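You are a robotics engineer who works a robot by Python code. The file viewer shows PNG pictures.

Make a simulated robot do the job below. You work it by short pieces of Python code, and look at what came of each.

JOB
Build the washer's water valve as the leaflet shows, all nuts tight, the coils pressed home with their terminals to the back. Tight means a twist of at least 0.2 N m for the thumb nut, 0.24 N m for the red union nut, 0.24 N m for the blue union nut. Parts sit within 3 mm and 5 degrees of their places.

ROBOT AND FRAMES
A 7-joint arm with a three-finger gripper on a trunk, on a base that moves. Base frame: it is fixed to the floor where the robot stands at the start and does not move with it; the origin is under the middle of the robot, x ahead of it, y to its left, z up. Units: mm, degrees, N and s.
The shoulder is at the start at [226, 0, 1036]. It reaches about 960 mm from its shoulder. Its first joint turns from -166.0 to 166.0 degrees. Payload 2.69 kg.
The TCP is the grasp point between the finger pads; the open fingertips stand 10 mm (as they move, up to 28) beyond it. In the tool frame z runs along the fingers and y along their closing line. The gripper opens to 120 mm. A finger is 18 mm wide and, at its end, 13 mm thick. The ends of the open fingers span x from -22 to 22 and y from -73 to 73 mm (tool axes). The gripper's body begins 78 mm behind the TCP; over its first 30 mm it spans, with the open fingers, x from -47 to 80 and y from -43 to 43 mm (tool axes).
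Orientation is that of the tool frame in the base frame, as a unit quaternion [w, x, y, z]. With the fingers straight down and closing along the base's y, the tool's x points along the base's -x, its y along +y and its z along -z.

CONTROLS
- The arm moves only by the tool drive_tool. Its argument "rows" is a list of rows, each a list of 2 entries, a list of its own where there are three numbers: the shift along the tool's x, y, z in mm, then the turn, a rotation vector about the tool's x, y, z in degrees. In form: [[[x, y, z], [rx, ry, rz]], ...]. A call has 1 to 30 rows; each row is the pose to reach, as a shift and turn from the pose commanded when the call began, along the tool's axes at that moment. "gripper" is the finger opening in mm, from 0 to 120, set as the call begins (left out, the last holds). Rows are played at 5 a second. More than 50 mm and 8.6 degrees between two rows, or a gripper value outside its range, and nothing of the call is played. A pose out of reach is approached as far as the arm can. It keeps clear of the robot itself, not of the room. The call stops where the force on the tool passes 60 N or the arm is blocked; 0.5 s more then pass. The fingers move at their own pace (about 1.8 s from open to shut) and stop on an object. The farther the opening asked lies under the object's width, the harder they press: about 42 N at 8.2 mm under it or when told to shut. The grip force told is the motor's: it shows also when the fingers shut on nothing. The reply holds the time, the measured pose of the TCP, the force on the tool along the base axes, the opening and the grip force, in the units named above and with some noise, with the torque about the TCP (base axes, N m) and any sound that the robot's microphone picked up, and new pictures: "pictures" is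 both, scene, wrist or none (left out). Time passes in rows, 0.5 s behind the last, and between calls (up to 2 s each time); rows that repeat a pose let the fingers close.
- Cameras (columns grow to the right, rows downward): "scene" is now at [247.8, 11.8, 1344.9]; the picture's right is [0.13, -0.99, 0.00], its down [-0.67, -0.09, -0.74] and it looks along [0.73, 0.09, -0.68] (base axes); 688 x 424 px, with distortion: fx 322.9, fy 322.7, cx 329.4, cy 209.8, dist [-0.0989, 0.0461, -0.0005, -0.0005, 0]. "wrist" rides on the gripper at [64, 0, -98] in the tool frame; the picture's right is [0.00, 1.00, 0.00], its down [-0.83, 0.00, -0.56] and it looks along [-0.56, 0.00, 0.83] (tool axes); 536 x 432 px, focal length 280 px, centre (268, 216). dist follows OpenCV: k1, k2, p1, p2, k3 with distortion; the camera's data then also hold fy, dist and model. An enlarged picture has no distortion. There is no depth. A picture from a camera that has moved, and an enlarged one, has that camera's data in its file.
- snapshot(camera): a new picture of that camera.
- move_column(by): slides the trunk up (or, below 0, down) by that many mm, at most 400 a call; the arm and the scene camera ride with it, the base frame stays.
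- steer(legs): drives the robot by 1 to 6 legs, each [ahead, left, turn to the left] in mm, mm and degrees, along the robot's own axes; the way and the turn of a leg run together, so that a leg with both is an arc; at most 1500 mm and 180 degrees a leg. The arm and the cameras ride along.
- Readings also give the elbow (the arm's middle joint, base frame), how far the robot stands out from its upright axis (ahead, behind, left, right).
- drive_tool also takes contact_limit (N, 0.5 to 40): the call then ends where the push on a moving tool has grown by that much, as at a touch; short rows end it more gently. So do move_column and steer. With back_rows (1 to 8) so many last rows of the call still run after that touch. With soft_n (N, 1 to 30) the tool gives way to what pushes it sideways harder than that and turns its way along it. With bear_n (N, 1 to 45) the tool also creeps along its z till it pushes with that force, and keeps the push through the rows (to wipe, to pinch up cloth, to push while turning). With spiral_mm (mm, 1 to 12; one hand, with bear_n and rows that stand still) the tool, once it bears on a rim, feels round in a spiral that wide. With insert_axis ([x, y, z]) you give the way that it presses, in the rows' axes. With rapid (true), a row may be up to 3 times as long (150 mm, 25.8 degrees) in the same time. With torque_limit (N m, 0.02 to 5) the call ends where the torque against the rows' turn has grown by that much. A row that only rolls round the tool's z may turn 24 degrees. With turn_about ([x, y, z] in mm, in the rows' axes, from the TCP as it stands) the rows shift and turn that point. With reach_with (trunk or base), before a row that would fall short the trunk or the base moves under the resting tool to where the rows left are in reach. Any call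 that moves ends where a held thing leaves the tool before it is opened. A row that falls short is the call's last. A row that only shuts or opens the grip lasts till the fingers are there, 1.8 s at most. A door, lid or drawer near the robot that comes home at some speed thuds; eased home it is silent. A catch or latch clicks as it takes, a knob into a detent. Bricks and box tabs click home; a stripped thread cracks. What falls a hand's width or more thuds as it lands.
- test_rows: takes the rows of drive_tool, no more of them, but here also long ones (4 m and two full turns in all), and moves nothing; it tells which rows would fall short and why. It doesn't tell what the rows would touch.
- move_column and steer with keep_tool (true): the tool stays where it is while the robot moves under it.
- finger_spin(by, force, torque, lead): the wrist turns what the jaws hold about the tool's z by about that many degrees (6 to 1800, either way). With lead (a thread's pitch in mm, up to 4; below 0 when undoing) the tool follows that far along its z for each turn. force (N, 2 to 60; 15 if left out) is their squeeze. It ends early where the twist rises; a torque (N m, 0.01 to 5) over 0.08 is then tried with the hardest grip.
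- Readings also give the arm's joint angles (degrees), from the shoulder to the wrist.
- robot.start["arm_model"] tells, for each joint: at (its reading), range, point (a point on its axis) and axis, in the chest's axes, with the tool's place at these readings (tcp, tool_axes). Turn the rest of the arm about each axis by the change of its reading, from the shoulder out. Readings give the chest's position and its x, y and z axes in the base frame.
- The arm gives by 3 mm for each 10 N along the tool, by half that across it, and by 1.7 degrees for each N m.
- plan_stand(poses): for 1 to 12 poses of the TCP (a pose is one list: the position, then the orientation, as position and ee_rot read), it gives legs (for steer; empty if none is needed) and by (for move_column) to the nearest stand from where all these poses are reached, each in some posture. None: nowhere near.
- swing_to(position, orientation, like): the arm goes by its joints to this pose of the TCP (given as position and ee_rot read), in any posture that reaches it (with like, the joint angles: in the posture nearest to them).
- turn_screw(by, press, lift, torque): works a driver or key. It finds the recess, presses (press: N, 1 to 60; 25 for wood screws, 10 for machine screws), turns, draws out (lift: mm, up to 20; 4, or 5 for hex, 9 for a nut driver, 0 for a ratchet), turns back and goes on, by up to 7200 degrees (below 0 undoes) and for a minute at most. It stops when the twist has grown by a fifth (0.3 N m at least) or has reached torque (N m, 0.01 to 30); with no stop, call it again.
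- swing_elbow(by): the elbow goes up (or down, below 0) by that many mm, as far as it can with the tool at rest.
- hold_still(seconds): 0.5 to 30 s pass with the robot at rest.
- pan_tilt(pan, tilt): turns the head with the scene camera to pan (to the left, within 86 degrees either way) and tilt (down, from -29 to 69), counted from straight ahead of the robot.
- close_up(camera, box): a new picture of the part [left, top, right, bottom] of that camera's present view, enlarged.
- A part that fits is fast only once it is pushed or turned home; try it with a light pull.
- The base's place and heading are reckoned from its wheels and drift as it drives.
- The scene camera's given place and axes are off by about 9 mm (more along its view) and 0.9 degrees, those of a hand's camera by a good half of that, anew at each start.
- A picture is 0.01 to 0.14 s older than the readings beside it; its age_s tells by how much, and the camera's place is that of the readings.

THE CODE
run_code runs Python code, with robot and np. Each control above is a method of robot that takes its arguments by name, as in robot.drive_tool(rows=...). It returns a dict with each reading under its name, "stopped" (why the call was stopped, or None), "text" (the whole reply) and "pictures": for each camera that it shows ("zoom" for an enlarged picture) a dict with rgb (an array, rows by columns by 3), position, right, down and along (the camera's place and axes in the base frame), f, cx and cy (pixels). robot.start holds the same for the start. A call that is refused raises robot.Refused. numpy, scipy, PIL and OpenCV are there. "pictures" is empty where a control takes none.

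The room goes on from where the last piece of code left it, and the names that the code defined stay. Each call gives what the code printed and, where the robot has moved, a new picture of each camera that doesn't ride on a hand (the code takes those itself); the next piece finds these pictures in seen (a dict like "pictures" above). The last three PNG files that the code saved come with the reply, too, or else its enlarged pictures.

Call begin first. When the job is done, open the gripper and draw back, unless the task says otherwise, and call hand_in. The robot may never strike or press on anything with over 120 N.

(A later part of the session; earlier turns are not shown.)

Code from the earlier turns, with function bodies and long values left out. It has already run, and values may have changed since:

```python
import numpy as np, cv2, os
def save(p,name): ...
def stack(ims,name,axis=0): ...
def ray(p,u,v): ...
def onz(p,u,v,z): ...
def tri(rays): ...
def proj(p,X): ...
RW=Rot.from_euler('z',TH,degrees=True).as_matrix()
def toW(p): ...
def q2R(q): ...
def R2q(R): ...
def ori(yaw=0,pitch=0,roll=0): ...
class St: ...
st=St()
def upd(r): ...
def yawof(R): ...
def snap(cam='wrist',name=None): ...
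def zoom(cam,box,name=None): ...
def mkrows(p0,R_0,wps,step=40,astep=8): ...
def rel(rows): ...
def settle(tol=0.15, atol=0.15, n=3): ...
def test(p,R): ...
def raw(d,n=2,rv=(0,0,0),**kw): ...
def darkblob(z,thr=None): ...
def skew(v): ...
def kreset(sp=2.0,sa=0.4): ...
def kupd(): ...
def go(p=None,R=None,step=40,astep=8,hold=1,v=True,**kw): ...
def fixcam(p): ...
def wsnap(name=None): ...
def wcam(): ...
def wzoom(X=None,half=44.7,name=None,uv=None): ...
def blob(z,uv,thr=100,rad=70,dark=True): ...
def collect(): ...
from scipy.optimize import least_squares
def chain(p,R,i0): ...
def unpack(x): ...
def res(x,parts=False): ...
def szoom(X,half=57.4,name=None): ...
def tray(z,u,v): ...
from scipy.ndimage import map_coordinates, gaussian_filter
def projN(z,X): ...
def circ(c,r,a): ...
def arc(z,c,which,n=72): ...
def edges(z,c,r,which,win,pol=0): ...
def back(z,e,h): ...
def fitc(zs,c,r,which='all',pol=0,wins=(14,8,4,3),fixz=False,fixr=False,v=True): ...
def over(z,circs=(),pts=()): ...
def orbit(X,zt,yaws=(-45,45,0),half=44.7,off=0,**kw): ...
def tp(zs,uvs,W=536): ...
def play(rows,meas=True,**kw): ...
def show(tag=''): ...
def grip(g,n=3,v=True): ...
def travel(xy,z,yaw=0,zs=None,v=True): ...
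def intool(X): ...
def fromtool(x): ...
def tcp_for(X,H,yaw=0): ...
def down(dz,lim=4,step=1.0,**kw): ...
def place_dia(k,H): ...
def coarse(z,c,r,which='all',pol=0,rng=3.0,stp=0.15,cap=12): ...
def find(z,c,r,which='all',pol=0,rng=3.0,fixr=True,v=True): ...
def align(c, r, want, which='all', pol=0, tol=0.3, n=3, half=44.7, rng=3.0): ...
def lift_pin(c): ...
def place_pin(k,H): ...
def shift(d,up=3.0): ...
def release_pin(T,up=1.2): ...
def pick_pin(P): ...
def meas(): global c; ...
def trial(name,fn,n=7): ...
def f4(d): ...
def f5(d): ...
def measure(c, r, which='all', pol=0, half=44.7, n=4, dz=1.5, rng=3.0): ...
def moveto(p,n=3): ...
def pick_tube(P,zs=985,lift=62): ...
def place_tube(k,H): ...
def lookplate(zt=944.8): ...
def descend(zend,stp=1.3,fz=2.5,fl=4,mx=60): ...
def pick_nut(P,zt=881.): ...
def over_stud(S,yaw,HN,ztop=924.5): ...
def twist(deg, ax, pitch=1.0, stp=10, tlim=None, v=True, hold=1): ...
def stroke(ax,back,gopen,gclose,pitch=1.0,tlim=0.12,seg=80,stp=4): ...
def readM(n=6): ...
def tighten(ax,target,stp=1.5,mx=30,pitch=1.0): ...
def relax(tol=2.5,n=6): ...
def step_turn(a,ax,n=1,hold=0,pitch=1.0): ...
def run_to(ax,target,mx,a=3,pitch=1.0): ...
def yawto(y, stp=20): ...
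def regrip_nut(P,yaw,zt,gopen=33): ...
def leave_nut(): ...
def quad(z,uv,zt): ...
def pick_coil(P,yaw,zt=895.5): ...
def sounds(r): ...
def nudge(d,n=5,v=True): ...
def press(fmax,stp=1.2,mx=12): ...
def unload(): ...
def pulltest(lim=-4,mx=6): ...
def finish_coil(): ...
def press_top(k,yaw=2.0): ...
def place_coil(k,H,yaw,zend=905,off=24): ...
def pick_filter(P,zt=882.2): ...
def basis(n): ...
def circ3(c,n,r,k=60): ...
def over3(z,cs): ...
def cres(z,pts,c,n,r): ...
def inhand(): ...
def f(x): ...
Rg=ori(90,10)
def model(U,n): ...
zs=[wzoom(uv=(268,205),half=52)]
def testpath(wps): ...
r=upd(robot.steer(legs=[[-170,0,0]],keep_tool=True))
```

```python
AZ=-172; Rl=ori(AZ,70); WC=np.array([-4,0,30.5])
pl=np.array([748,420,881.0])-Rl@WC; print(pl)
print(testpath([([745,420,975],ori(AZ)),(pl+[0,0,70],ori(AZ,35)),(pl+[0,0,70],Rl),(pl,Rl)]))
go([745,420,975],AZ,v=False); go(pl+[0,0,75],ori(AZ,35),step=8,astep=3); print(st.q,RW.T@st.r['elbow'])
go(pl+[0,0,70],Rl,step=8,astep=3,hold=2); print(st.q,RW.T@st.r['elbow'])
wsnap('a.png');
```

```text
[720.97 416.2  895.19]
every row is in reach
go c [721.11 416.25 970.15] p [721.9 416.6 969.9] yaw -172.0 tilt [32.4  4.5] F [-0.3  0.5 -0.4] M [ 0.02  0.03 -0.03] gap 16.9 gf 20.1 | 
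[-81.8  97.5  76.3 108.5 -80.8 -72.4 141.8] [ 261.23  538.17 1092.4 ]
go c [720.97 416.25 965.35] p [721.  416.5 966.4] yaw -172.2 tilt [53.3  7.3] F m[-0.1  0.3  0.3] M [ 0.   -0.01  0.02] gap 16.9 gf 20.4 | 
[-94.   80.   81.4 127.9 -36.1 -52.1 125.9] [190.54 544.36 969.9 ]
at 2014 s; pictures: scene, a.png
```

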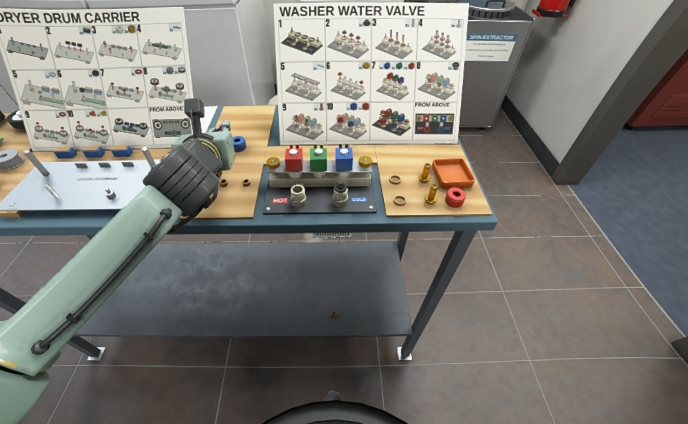

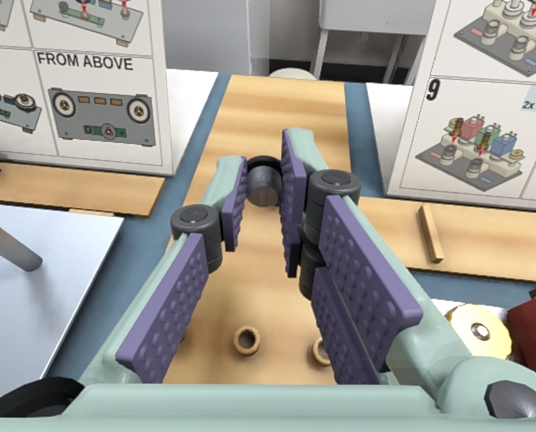

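```python
go(pl+[0,0,25],Rl,step=4,hold=1,contact_limit=4); print(RW.T@st.r['elbow'])
if not st.r['stopped']: go(pl+[0,0,6],Rl,step=2,hold=2,contact_limit=4)
F=descend(pl[2]-4,stp=1.0,fz=1.5)
print('corner',fromtool([-22,10,26]),'washer',fromtool(WC))
z=wzoom(fromtool(WC),half=70,name='a.png'); st.S=snap('scene'); szoom(fromtool([0,0,-30]),half=50,name='b.png');
```

```text
go c [720.99 416.2  920.13] p [721.2 416.1 919.7] yaw -172.2 tilt [53.3  7.3] F [ 0.1 -0.1 -0.5] M [-0.01  0.01  0.01] gap 16.9 gf 20.8 | 
[179.9  541.78 932.8 ]
go c [720.78 416.26 901.08] p [719.5 416.6 900.1] yaw -172.2 tilt [53.3  7.3] F m[-0.  -0.3  0.1] M [ 0.02 -0.    0.01] gap 16.9 gf 20.8 | 
900.1:[-0.1 -0.2 -0.1] 899.1:[-0.1  0.   0.2] 898.1:[ 0.1  0.  -0.1] 897.1:[-0.  -0.4 -0.2] 896.1:[-0.1  0.5  1.6] M [-0.01 -0.06 -0.02]
corner [738.9 408.7 866.5] washer [747.8  420.05 881.88]
at 2027 s; pictures: scene, a.png, b.png
```

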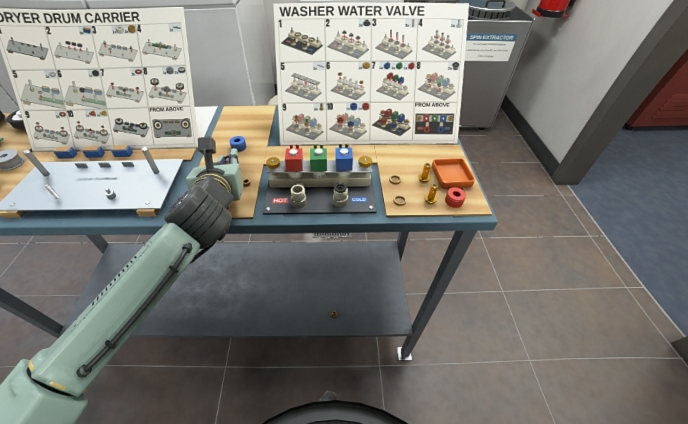

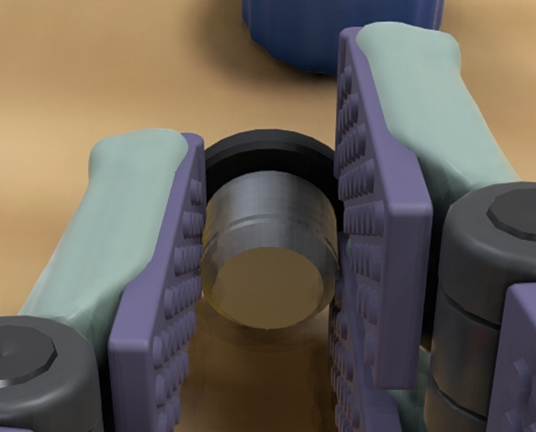

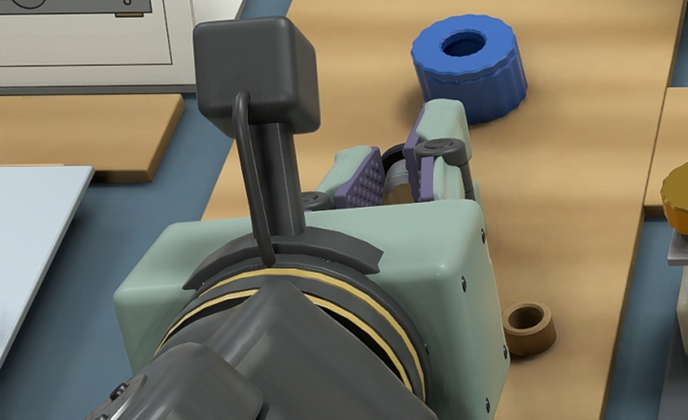

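```python
nudge([0,0,1.0]); grip(33); upd(robot.hold_still(seconds=2)); print(sounds(st.r))
z=wzoom(fromtool(WC),half=70,name='a.png')
```

```text
nudge c [720.78 416.26 897.08] p [722.  416.5 897.1] Fm [ 0.1 -0.2  0. ] M [-0.01 -0.    0.01] gap 16.9 
grip c [720.78 416.26 897.08] p [722.  416.5 897.1] yaw -172.2 tilt [53.3  7.3] F m[ 0.3 -0.2 -0.2] M [0.03 0.01 0.01] gap 33.0 gf 0.0 | 
[]
at 2033 s; pictures: scene, a.png
```

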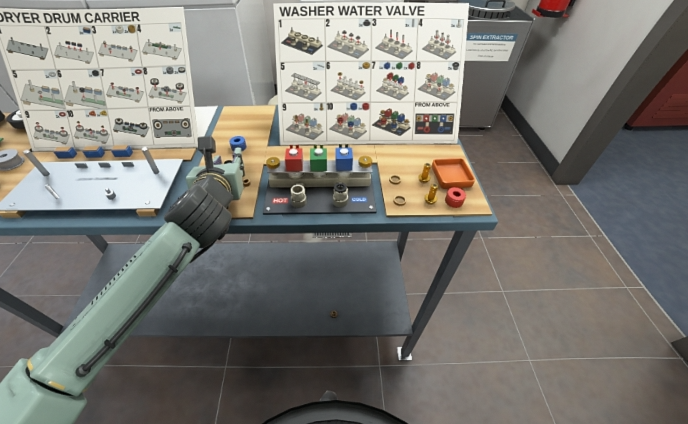

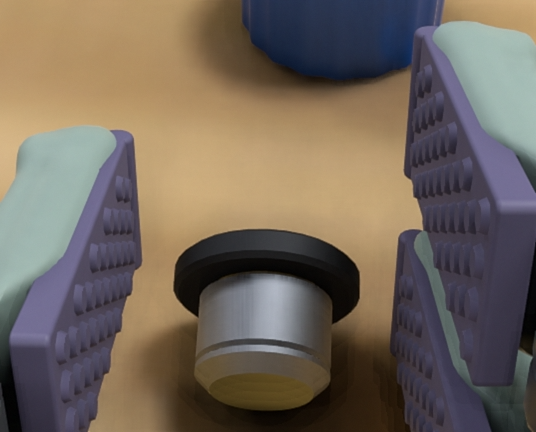

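```python
go(st.cp+[0,0,25],Rl,step=3,v=False); go(st.cp+[0,0,55],Rl,step=10)
WC2=np.array([-6.5,0,15.5])
for hd in (20,10,0,-10,-20,-30,-45):
    Rp=ori(-180+hd,72); pp=np.array([638.8,261.8,912])-Rp@WC2
    print(hd,testpath([([660,400,990],Rl),(pp+[0,0,60],Rp),(pp,Rp)]))
```

```text
go c [720.67 416.18 977.21] p [720.5 416.2 976.8] yaw -172.2 tilt [53.2  7.3] F [-0.3 -0.2  0.1] M [ 0.    0.   -0.04] gap 33.0 gf 0.1 | 
20 would fall short: row 2, 3 (row 2: joint 4 at its end (1 is at the shoulder); short by 84.0 mm and 7.0 degrees; the last pose is in reach with the trunk moved by -200.0 mm; with reach_with the robot looks for a place from which the rows are in reach)
10 would fall short: row 2, 3 (row 2: joint 4 at its end (1 is at the shoulder); short by 77.0 mm and 2.0 degrees; the last pose is in reach with the trunk moved by -200.0 mm; with reach_with the robot looks for a place from which the rows are in reach)
0 would fall short: row 2, 3 (row 2: joint 4 at its end (1 is at the shoulder); short by 66.0 mm and 4.0 degrees; the last pose is in reach with the trunk moved by -200.0 mm; with reach_with the robot looks for a place from which the rows are in reach)
-10 would fall short: row 2, 3 (row 2: joint 4 at its end (1 is at the shoulder); short by 40.0 mm and 5.0 degrees; the last pose is in reach with the trunk moved by -150.0 mm; with reach_with the robot looks for a place from which the rows are in reach)
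-20 every row is in reach
-30 every row is in reach
-45 would fall short: row 2, 3 (row 2: joint 7 at its end (1 is at the shoulder); short by 52.0 mm and 21.0 degrees; another posture of the arm reaches the last pose; with reach_with the robot looks for a place from which the rows are in reach)
at 2036 s; pictures: scene
```

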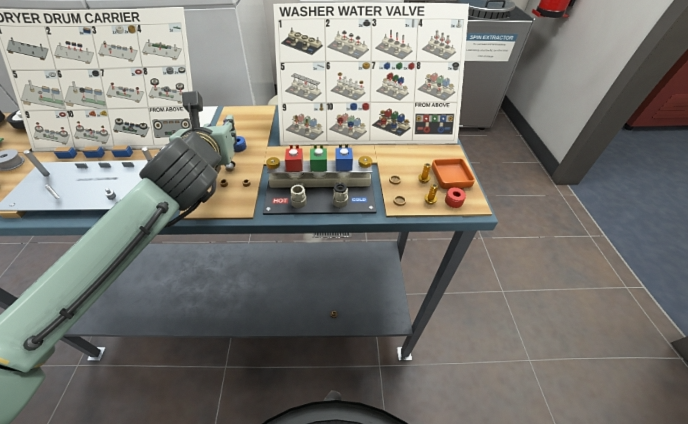

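```python
go([735,418,975],ori(AZ,35),step=10,astep=4,v=False); go([750,420,960],AZ,step=10,astep=4,hold=2); print(st.q)
FX=np.array([742,419.5,876]); grip(70,v=False)
ZFc=[]
for p,y in [([745,420,950],-90),([700,414,945],AZ),([750,420,945],AZ)]:
    go(p,y,hold=2,v=False); ZFc.append(wzoom(FX))
stack([z['rgb'] for z in ZFc],'a.png',1); print(st.q)
```

```text
go c [749.87 419.94 959.98] p [748.6 419.5 959.9] yaw -172.2 tilt [-0.4 -0.3] F m[ 0.1  0.3 -0.3] M [-0.05  0.02  0.02] gap 33.0 gf 0.0 | 
[ -56.3  105.2   84.9   66.2 -102.5 -100.9  160.4]
[ -56.8  103.7   85.    68.  -100.9  -99.6  159.3]
at 2049 s; pictures: scene, a.png
```

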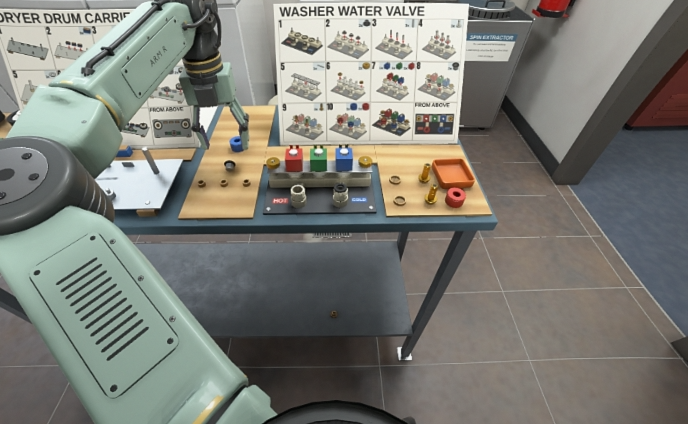

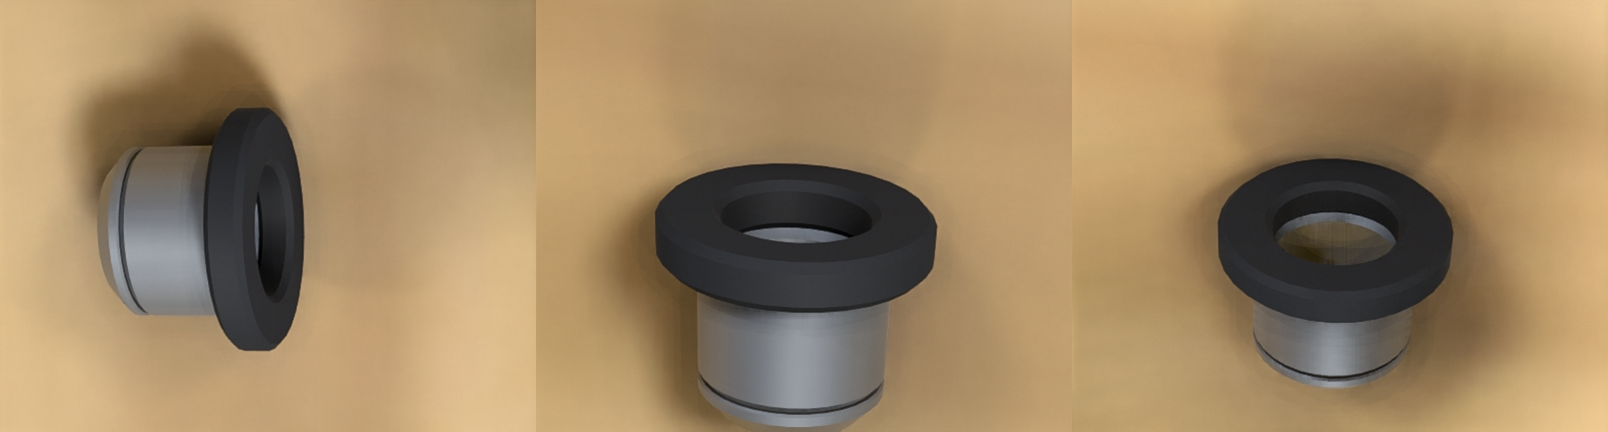

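```python
face={0:[(304,230),(297,155),(296,312)],1:[(260,163),(170,176),(350,182)],2:[(262,158),(195,174),(330,176)]}
rim={0:[(207,228),(215,152),(219,310)],1:[(260,304),(170,289),(350,292)],2:[(262,321),(195,305),(330,307)]}
mid={0:[(248,108),(257,351)],1:[(119,222),(401,236)],2:[(146,238),(381,242)]}
grv={0:[(121,230),(136,149),(141,314)],1:[(255,411),(162,378),(348,382)],2:[(260,376),(181,335),(338,338)]}
def axis(a,e): return np.array([np.cos(e)*np.cos(a),np.cos(e)*np.sin(a),np.sin(e)])
def f(x):
    U=x[:3]; n=axis(x[3],x[4]); tw,rw,sg,rc=x[5:9]; O=x[9:].reshape(3,3); r=[]
    for k in range(3):
        z=ZFc[k]; u=U+O[k]
        r+=cres(z,np.array(face[k],float),u-n*tw,n,rw-0.6)+cres(z,np.array(rim[k],float),u-n*0.6,n,rw)+cres(z,np.array(mid[k],float),u-n*tw/2,n,rw)+cres(z,np.array(grv[k],float),u+n*sg,n,rc)
    return r+[(rw-12.2)*10]+list(O.ravel()/0.4)
s=least_squares(f,np.r_[743,419.5,877.5,np.radians(186),np.radians(-18),3.8,12.2,10,8.65,np.zeros(9)+0.01],loss='soft_l1',f_scale=2); x=s.x
UL=x[:3]; NL=axis(x[3],x[4]); TW=x[5]; O=x[9:].reshape(3,3); print(UL,np.degrees(x[3:5]),x[5:9],O,np.std(s.fun))
def model2(U,n): return [(U-n*TW,n,11.6),(U-n*0.6,n,12.2),(U+n*x[7],n,8.65)]
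stack([over3(z,model2(UL+o,NL)) for z,o in zip(ZFc,O)],'a.png',1)
```

```text
[739.76 419.68 879.58] [187.54 -15.94] [ 2.59 12.1   9.97  8.97] [[-0.   -0.35  0.66]
 [-0.01  0.31 -0.03]
 [ 0.01  0.03 -0.59]] 1.1913021028114783
at 2049 s; pictures: a.png
```

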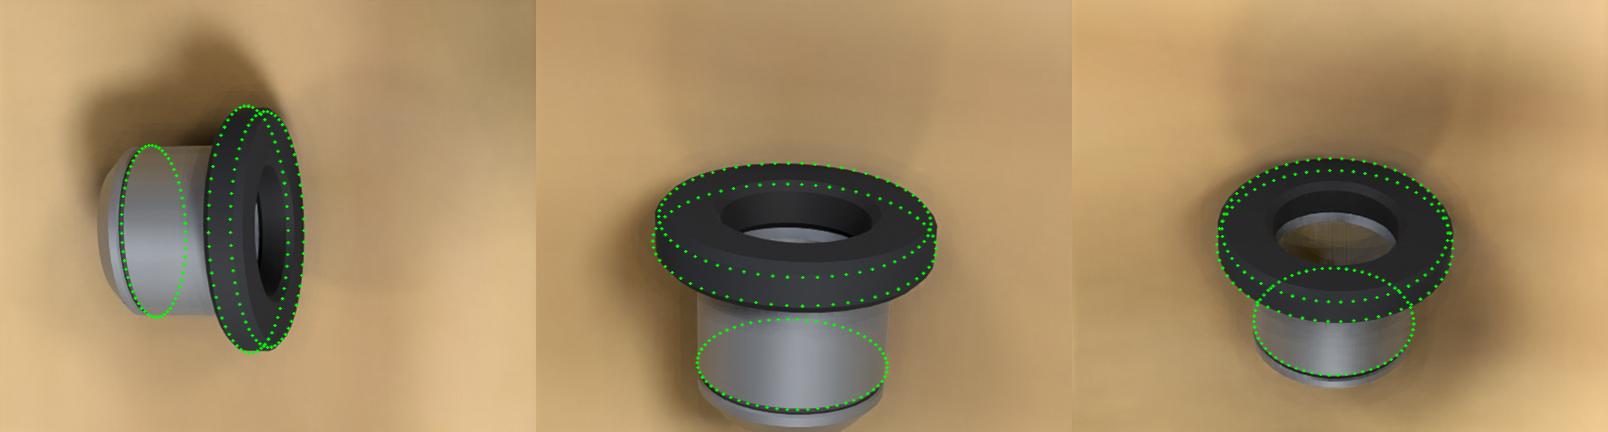

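```python
face={0:[(304,230),(297,155),(296,312),(243,228),(249,155),(255,310)],1:[(260,163),(170,176),(350,182),(260,262),(170,246),(350,252)],2:[(262,158),(195,174),(330,176),(262,291),(195,274),(330,277)]}
s=least_squares(f,x,loss='soft_l1',f_scale=2); x=s.x
UL=x[:3]; NL=axis(x[3],x[4]); TW=x[5]; O=x[9:].reshape(3,3); print(UL,np.degrees(x[3:5]),x[5:9],O,np.std(s.fun))
stack([over3(z,model2(UL+o,NL)) for z,o in zip(ZFc,O)],'a.png',1)
Wc=UL+O[2]-NL*TW/2; yawL=np.degrees(x[3])-360; print(Wc,yawL)
grip(36,v=False)
pg=Wc-ori(yawL)@np.array([-6.5,0,0]); pg[2]=894.0
go([pg[0],pg[1],910],yawL,step=5,hold=2,contact_limit=3)
z=wzoom(Wc,half=52); save({'rgb':over3(z,model2(UL+O[2],NL))},'b.png')
```

```text
[739.18 419.6  879.42] [187.02 -12.76] [ 3.72 12.08  9.71  8.7 ] [[ 0.04 -0.34  0.67]
 [-0.04  0.3  -0.03]
 [-0.    0.04 -0.61]] 1.3189611879934113
[740.98 419.86 879.22] -172.9803930255252
go c [747.42 420.73 910.07] p [747.3 421.5 910.8] yaw -173.1 tilt [0. 0.] F m[ 0.1 -0.  -0.1] M [ 0.02  0.01 -0.05] gap 36.0 gf 0.2 |
at 2053 s; pictures: scene, a.png, b.png
```

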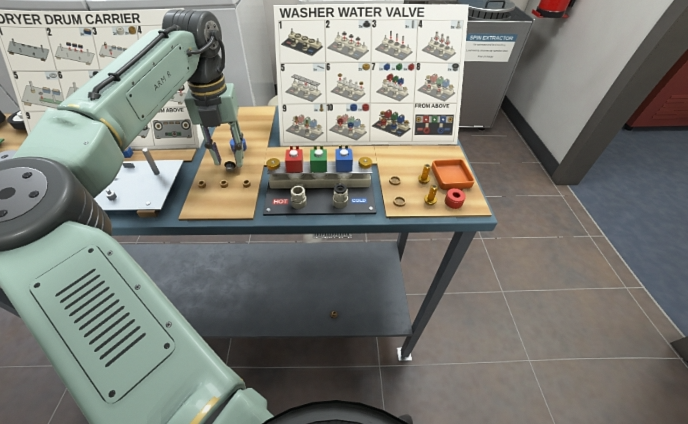

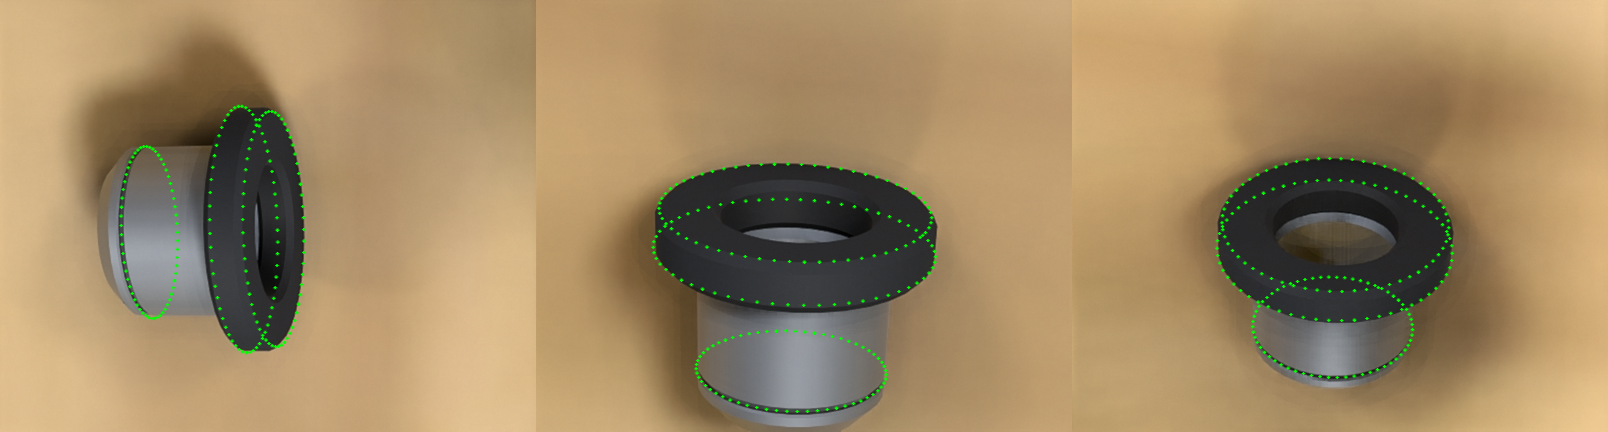

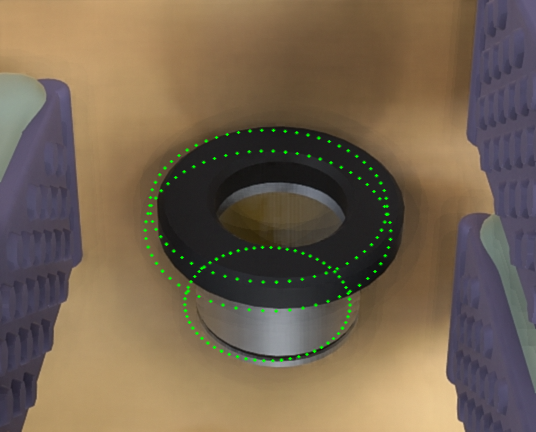

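```python
dW=st.cR@np.array([0.4,1.2,0]); dW[2]=0; UL2=UL+O[2]+dW; Wc=UL2-NL*TW/2
pg=Wc-ori(yawL)@np.array([-6.8,0,0]); pg[2]=894.6
go(pg+[0,0,5],yawL,step=3,hold=1,contact_limit=3); go(pg,yawL,step=1.7,hold=2,contact_limit=3)
def refit(z,U,n,pts=None):
    # shift the model in the tool's x and y to match the dark washer's outline
    g=cv2.cvtColor(z['rgb'],cv2.COLOR_RGB2GRAY); best=None
    sm=gaussian_filter(g.astype(float),1.2); gy,gx=np.gradient(sm); G=np.minimum(np.hypot(gx,gy),10)
    for dx in np.arange(-2,2.01,0.1):
        for dy in np.arange(-2,2.01,0.1):
            d=z['cR']@np.array([dx,dy,0]); P=np.vstack([projN(z,circ3(U+d-n*s_,n,r_,48)) for s_,r_ in((TW-0.6,12.1),(0.6,12.1))]); hull=cv2.convexHull(P.astype(np.float32))[:,0]
            sc=map_coordinates(G,[hull[:,1],hull[:,0]],order=1).mean()
            if best is None or sc>best[0]: best=(sc,dx,dy,d)
    print('refit',np.round(best[:3],2)); return U+best[3]
z=wzoom(Wc,half=52); U3=refit(z,UL2,NL); print(intool(U3-NL*TW/2)); save({'rgb':over3(z,model2(U3,NL))},'b.png')
```

```text
go c [748.32 419.58 899.52] p [748.8 419.9 898.7] yaw -173.1 tilt [0. 0.] F [ 0.1 -0.1 -0.1] M [0.   0.02 0.01] gap 36.0 gf 0.1 | 
go c [748.21 419.49 894.65] p [747.6 418.9 895.2] yaw -173.1 tilt [0. 0.] F m[ 0.5  0.1 -0. ] M [ 0.   -0.01 -0.01] gap 36.0 gf 0.2 | 
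refit [ 9.34  0.4  -0.8 ]
[-6.33 -0.85 15.43]
at 2056 s; pictures: scene, b.png
```

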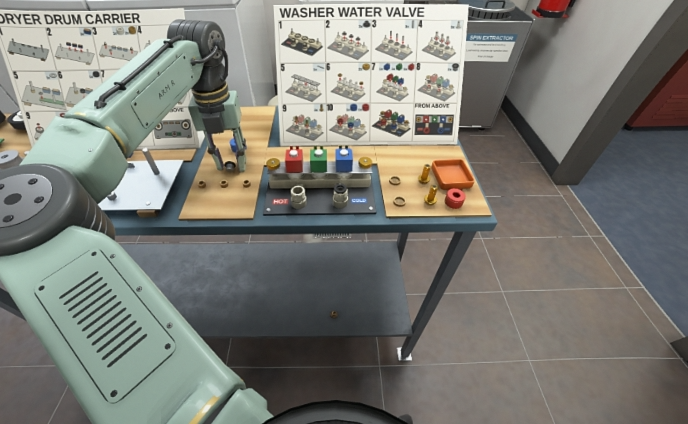

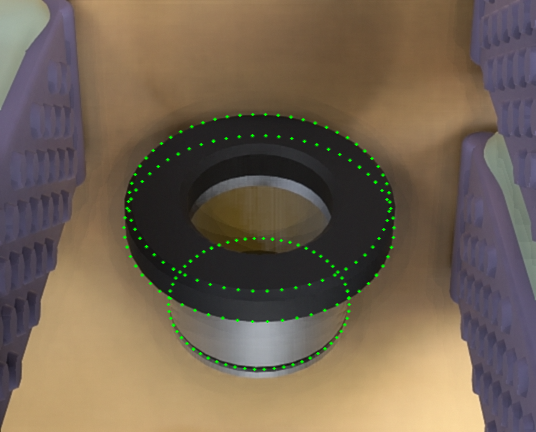

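```python
for i in range(3):
    e=intool(U3-NL*TW/2)[:2]-[-6.8,0]
    if np.linalg.norm(e)<0.45: break
    moveto(st.cp+st.cR@np.r_[e,0]); z=wzoom(Wc,half=52); U3=refit(z,U3,NL); print(intool(U3-NL*TW/2))
grip(28,v=False); grip(20)
z1=wzoom(Wc,half=52); U4=refit(z1,U3,NL); hU=intool(U4); hN=st.cR.T@NL; print(hU,hN)
for dz in (1.5,1.5): moveto(st.cp+[0,0,dz],n=3)
upd(robot.hold_still(seconds=3)); show()
z2=wzoom(fromtool(hU-hN*TW/2),half=52)
stack([over3(z1,model2(U4,NL)),over3(z2,model2(fromtool(hU),st.cR@hN))],'a.png',1)
```

```text
refit [9.25 0.4  0.2 ]
[-6.4   0.2  15.43]
grip c [748.57 420.39 894.65] p [747.3 421.9 894.5] yaw -173.1 tilt [0. 0.] F m[-0.2 -0.4  0.5] M [-0.05  0.02  0.02] gap 22.3 gf 8.0 | 
refit [ 7.09 -0.1   0.1 ]
[-8.31  0.3  15.84] [-0.98  0.    0.22]
 c [748.57 420.39 897.65] p [748.4 419.8 898.8] yaw -173.1 tilt [0. 0.] F m[-0.  -0.1 -0.3] M [ 0.04 -0.04 -0.01] gap 22.3 gf 8.4 |
at 2064 s; pictures: scene, a.png
```

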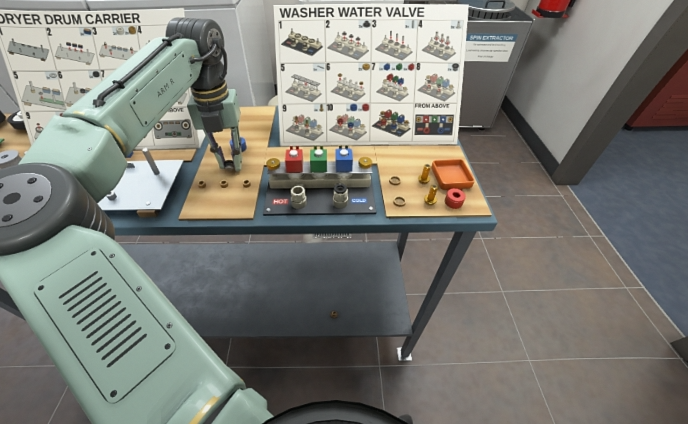

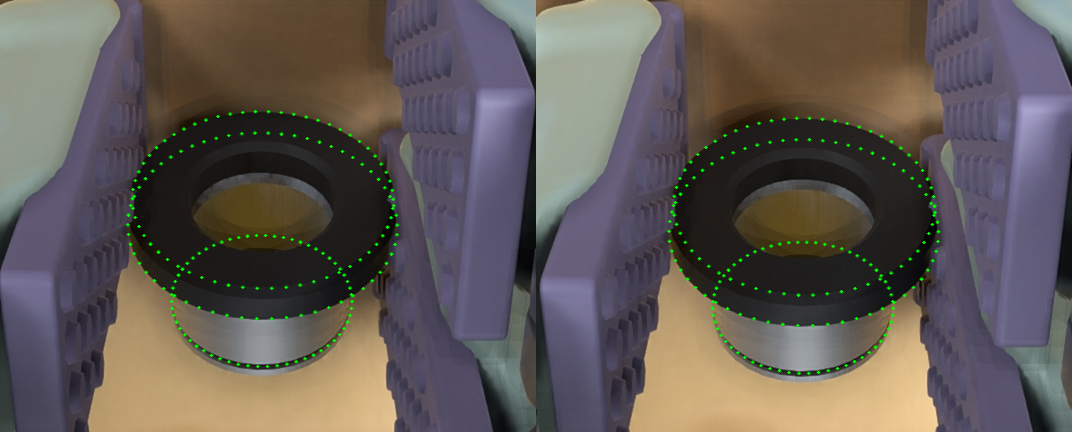

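```python
grip(18)
z1=wzoom(fromtool(hU-hN*TW/2),half=52); i1=over3(z1,model2(fromtool(hU),st.cR@hN))
c0=st.cp.copy()
for d in ([6,0,1],[-6,0,0],[0,6,1],[0,-6,0],[0,0,3],[0,0,0]): moveto(c0+d,n=1)
upd(robot.hold_still(seconds=3)); show()
z2=wzoom(fromtool(hU-hN*TW/2),half=52)
stack([i1,over3(z2,model2(fromtool(hU),st.cR@hN))],'a.png',1)
```

```text
grip c [748.57 420.39 897.65] p [748.4 419.8 898.8] yaw -173.1 tilt [0. 0.] F m[-0.1 -0.2 -0.2] M [ 0.02 -0.03  0.  ] gap 22.3 gf 19.6 | 
 c [748.57 420.39 897.65] p [747.9 421.1 896.7] yaw -173.1 tilt [0. 0.] F m[-0.1 -0.1 -0. ] M [ 0.03  0.   -0.02] gap 22.3 gf 19.3 |
at 2072 s; pictures: scene, a.png
```

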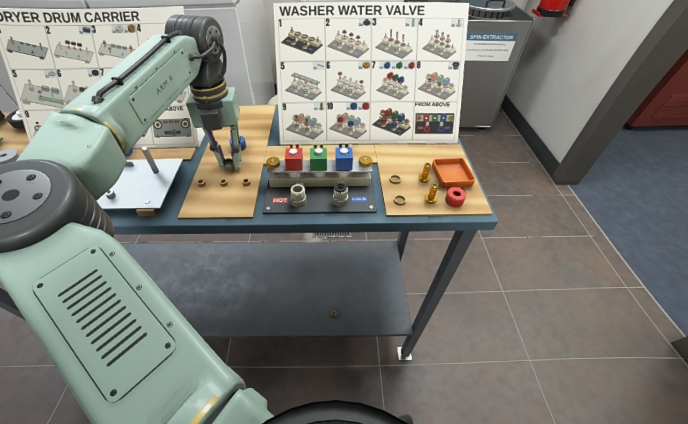

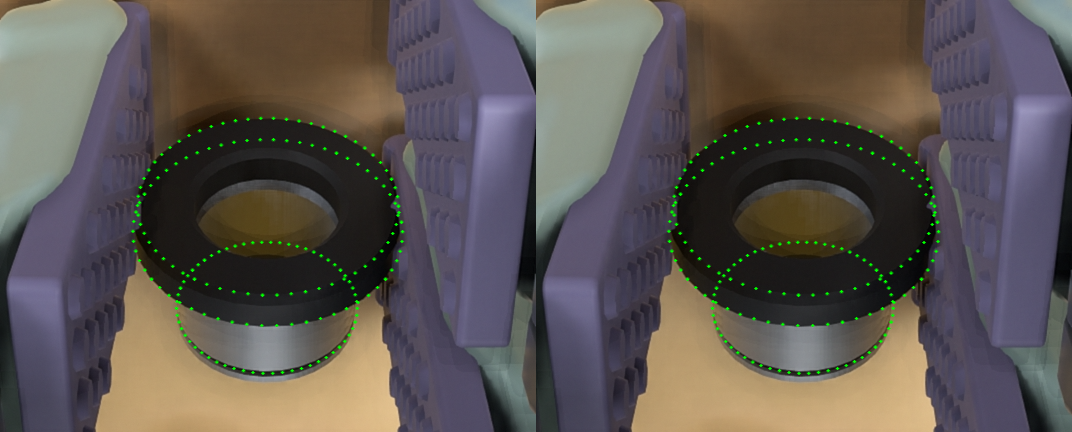

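```python
TH_=76.3; Rp=ori(-205,TH_); hW=hU-hN*TW/2; print('axis',Rp@hN)
def atW(X,R): return np.array(X,float)-R@hW
R1=ori(yawL,38); R2=ori(yawL,TH_)
wps=[(atW([741,420,950],ori(yawL)),ori(yawL)),(atW([735,420,965],R1),R1),(atW([730,420,965],R2),R2),(atW([660,380,965],ori(-195,TH_)),ori(-195,TH_)),(atW([639,262,960],Rp),Rp),(atW([639,262,908],Rp),Rp)]
t=testpath(wps); print(t)
assert 'every row' in t
for p,R in wps[:5]:
    go(p,R,step=6,astep=2.5,v=False); print(st.cp,st.q,RW.T@st.r['elbow'],st.gap,st.gf)
    if st.r['stopped'] or st.gf<5: break
z=wzoom(fromtool(hW),half=52); a=over3(z,model2(fromtool(hU),st.cR@hN)); stack([a,wsnap()['rgb']],'a.png',1)
```

```text
axis [-0.01  0.01 -1.  ]
every row is in reach
[747.3  421.04 965.51] [ -57.1  105.4   84.3   67.4 -102.1 -101.   160.7] [ 394.77  461.5  1124.9 ] 22.3 19.5
[730.52 419.62 981.14] [-82.2  99.2  75.9 107.8 -81.1 -69.3 142.8] [ 260.86  538.04 1091.1 ] 22.3 19.5
[716.58 418.76 974.88] [-96.3  75.7  81.8 129.4 -29.3 -47.8 125.9] [175.11 539.41 937.3 ] 22.3 18.9
[647.09 383.73 974.9 ] [-111.6   97.4   92.   132.5  -57.8   -9.1  142.7] [  76.78  537.75 1069.8 ] 22.3 19.4
[627.05 267.94 969.99] [-106.9   90.1   90.1  142.6  -51.6  -17.3  140.5] [ 107.79  547.49 1026.2 ] 22.3 19.5
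at 2089 s; pictures: scene, a.png
```

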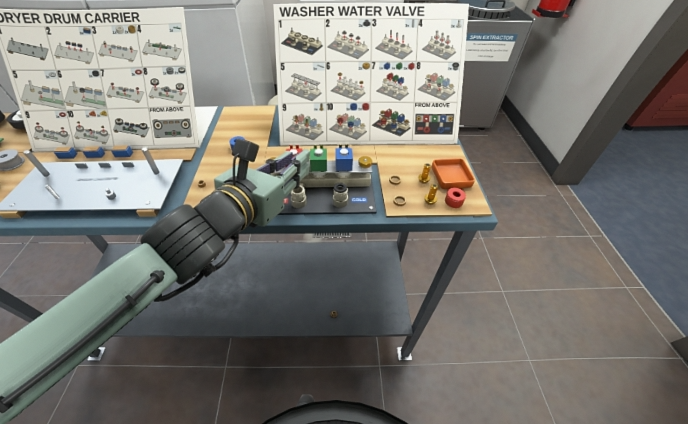

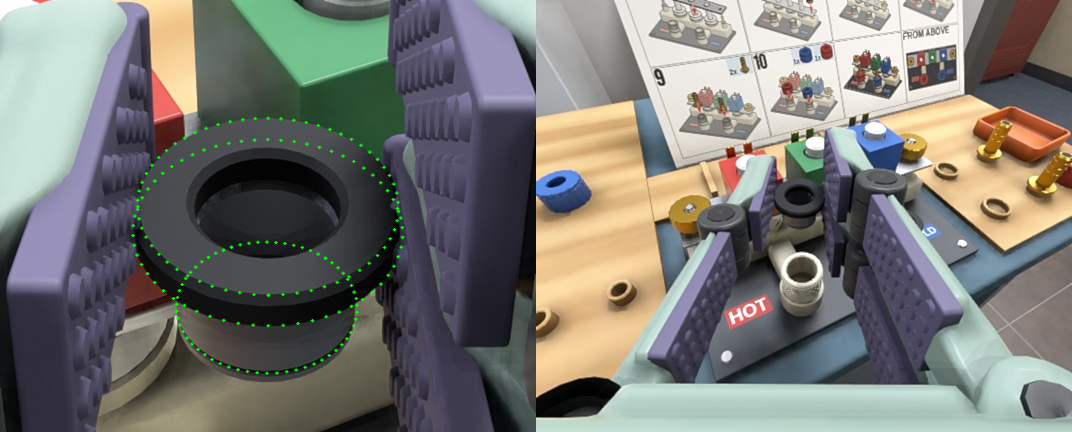

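```python
show()
z=wzoom([639,262,915],45,'a.png')
```

```text
 c [627.05 267.94 969.99] p [627.7 268.1 970.2] yaw 155.2 tilt [ 50.5 -23.4] F [0.7 0.4 0. ] M [-0.04 -0.01  0.04] gap 22.3 gf 19.5 |
at 2089 s; pictures: a.png
```

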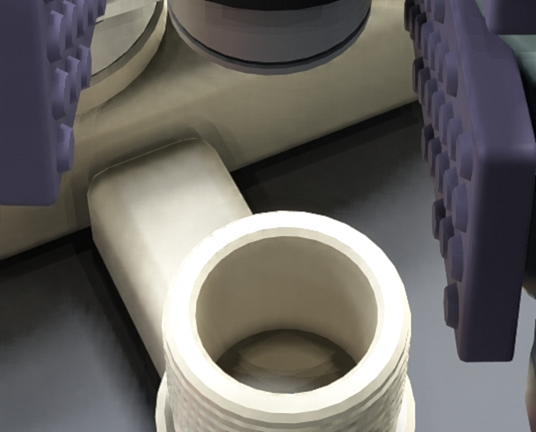

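```python
w=wsnap('w.png')
c=find(z,[638.8,261.8,903.5],9.42,pol=1,fixr=False); print(c)
c2=find(z,[638.8,261.8,903.5],9.42,pol=1); print(c2)
print(hW,hU,hN, fromtool(hW), st.cR@hN)
stack([over(z,[c2]),w['rgb']],'a.png',1)
```

```text
fit [635.54 261.6  903.5    9.59] n [51] med res 0.08
[635.54 261.6  903.5    9.59]
fit [635.72 261.58 903.5    9.42] n [43] med res 0.10
[635.72 261.58 903.5    9.42]
[-6.5   0.3  15.43] [-8.31  0.3  15.84] [-0.98  0.    0.22] [639.11 261.99 960.02] [-0.01  0.01 -1.  ]
at 2089 s; pictures: w.png, a.png
```

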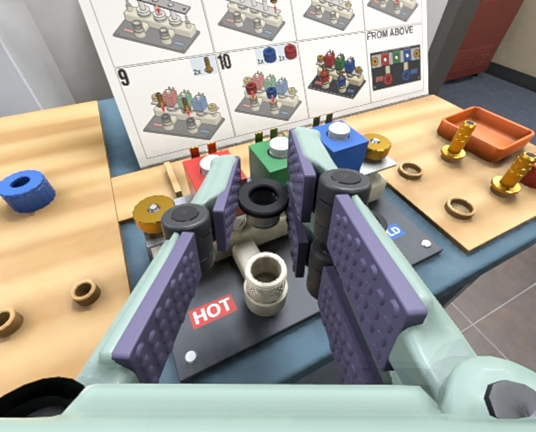

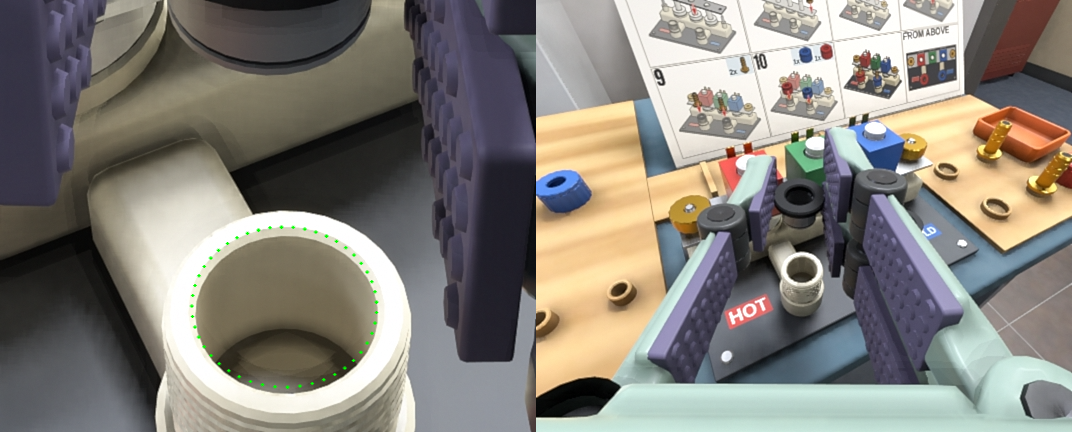

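```python
zs=[]
c0=st.cp.copy()
for d in [[0,0,0],[-12,-10,5],[-20,5,-8],[0,8,-5],[0,0,-12]]:
    go(c0+d,Rp,step=10,v=False,hold=2); zs.append(wzoom([638.8,261.8,905],45))
cs=[]
for zz in zs:
    cs.append(find(zz,[638.0,261.8,903.5],9.42,pol=1,rng=4,fixr=False))
stack([over(a,[b]) for a,b in zip(zs[:3],cs[:3])],'a.png',1)
stack([over(a,[b]) for a,b in zip(zs[3:],cs[3:])],'b.png',1); show()
```

```text
fit [635.21 261.82 903.5    9.2 ] n [72] med res 0.01
fit [635.59 262.16 903.5    9.23] n [72] med res 0.05
fit [635.36 261.43 903.5    9.22] n [51] med res 0.05
fit [635.76 262.43 903.5    9.21] n [68] med res 0.04
fit [635.53 261.81 903.5    9.19] n [72] med res 0.04
 c [626.99 268.1  958.07] p [626.3 269.7 958.9] yaw 155.3 tilt [ 50.6 -23.3] F m[ 0.4 -0.1  0.1] M [ 0.01 -0.01  0.  ] gap 22.3 gf 19.1 |
at 2094 s; pictures: scene, a.png, b.png
```

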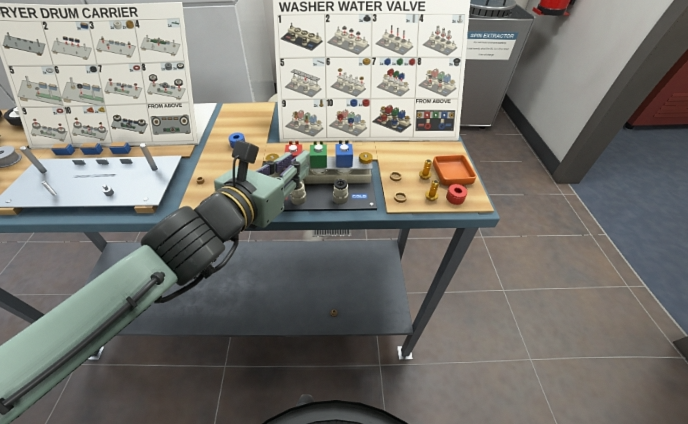

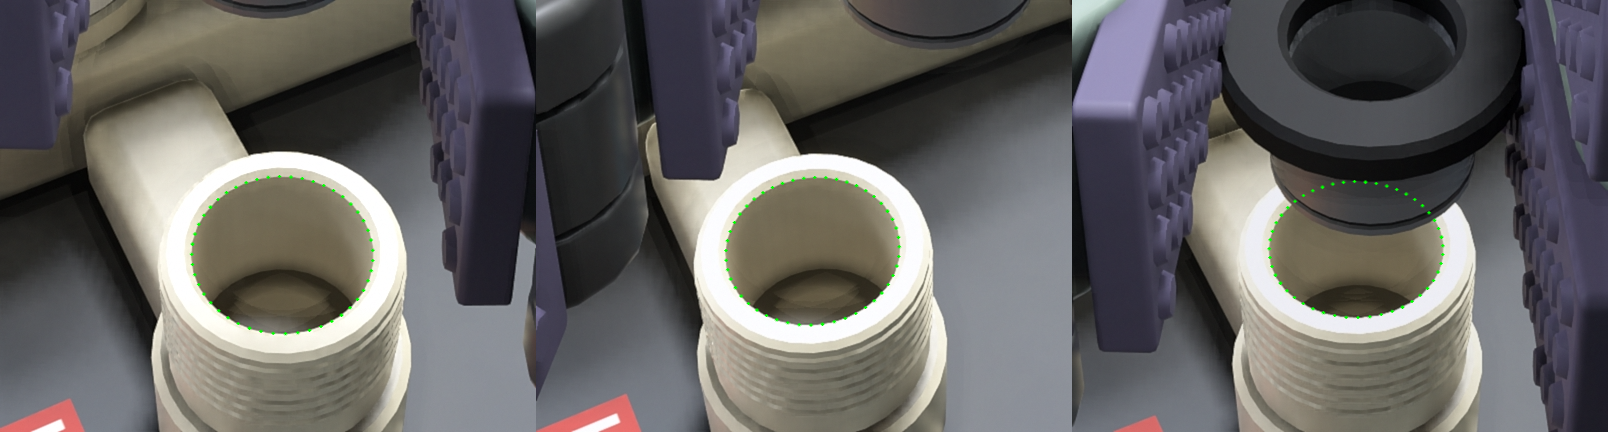

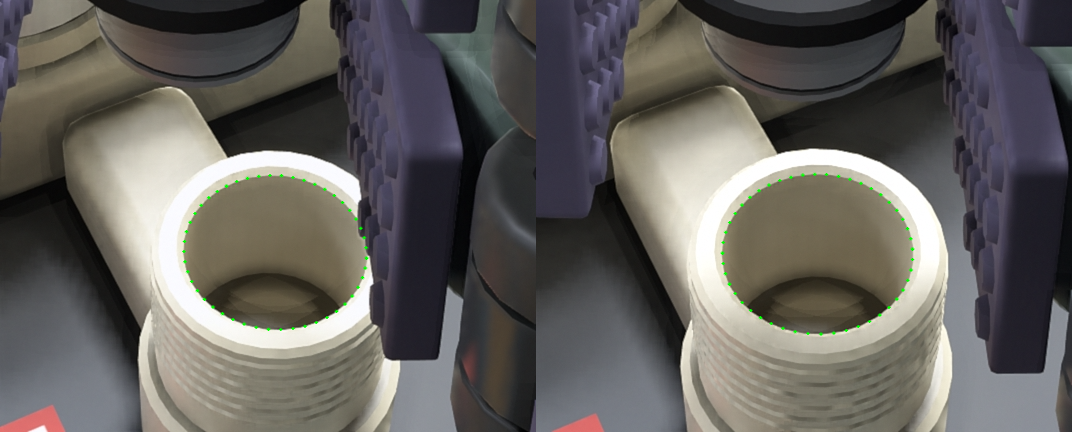

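```python
x=fitc(zs,[635.5,261.9,903.5],9.2,pol=1,wins=(4,3,3))
for zz,c in zip(zs,cs):
    o=ray(zz,268,216)[0]
    print('scaled',o+(c[:3]-o)*9.42/c[3], 'cam',o)
# held washer in the tool frame, from the present picture
zh=wzoom(fromtool(hW),50)
top=fromtool(hU-hN*4); bot=fromtool(hU+hN*13)
print(top,bot)
stack([over(zh,[np.r_[top,12.15],np.r_[top,6.75],np.r_[bot,8.65]])],'a.png',1)
```

```text
fit [633.58 262.74 906.66   9.01] n [72, 72, 19, 37, 72] med res 0.06
scaled [637.12 260.9  900.04] cam [ 554.25  300.83 1049.96]
scaled [637.55 261.55 900.32] cam [ 542.1   290.95 1054.97]
scaled [637.52 260.48 900.54] cam [ 534.33  305.94 1041.86]
scaled [637.62 261.37 900.28] cam [ 554.18  308.79 1044.88]
scaled [637.57 260.83 900.13] cam [ 554.19  300.99 1038.04]
[639.08 262.12 950.25] [638.82 262.24 933.25]
at 2094 s; pictures: a.png
```

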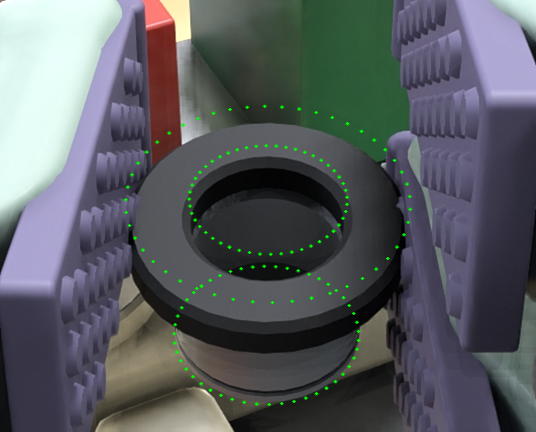

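```python
c1=st.cp.copy(); fw=np.array([Rp[0,2],Rp[1,2],0]); fw/=np.linalg.norm(fw); lf=np.array([-fw[1],fw[0],0]); print(fw,lf)
tg=[c1+[0,0,40], c1+[0,0,42]+fw*30, c1+[0,0,45]+fw*35+lf*3, c1+[0,0,40]+lf*125+fw*10, c1+[0,0,35]+lf*135, c1+[0,0,38]+lf*130+fw*25]
for t in tg: print(test(t,Rp))
zs2=[]
for t in tg:
    r=go(t,Rp,step=20,v=False,hold=3)
    if r['stopped'] or 'short' in r['text']: break
    zs2.append(wzoom([637.5,261,902],45))
cs2=[find(zz,[637.0,261.2,901.5],9.35,pol=1,rng=4,fixr=False) for zz in zs2]
stack([over(a,[b]) for a,b in zip(zs2[:3],cs2[:3])],'a.png',1)
stack([over(a,[b]) for a,b in zip(zs2[3:],cs2[3:])],'b.png',1); show()
```

```text
[ 0.91 -0.42  0.  ] [0.42 0.91 0.  ]
every row is in reach
every row is in reach
every row is in reach
every row is in reach
every row is in reach
every row is in reach
fit [636.39 262.29 901.5    9.35] n [72] med res 0.03
fit [635.06 261.85 901.5    9.36] n [72] med res 0.01
fit [635.68 261.3  901.5    9.39] n [71] med res 0.00
fit [635.81 259.48 901.5    9.46] n [62] med res 0.02
fit [636.05 260.59 901.5    9.45] n [72] med res 0.05
fit [635.28 260.13 901.5    9.49] n [72] med res 0.05
 c [704.64 375.34 996.07] p [705.3 375.2 996. ] yaw 155.2 tilt [ 50.5 -23.4] F m[ 0.1 -0.   0.1] M [ 0.02  0.02 -0.02] gap 22.3 gf 18.7 |
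at 2102 s; pictures: scene, a.png, b.png
```

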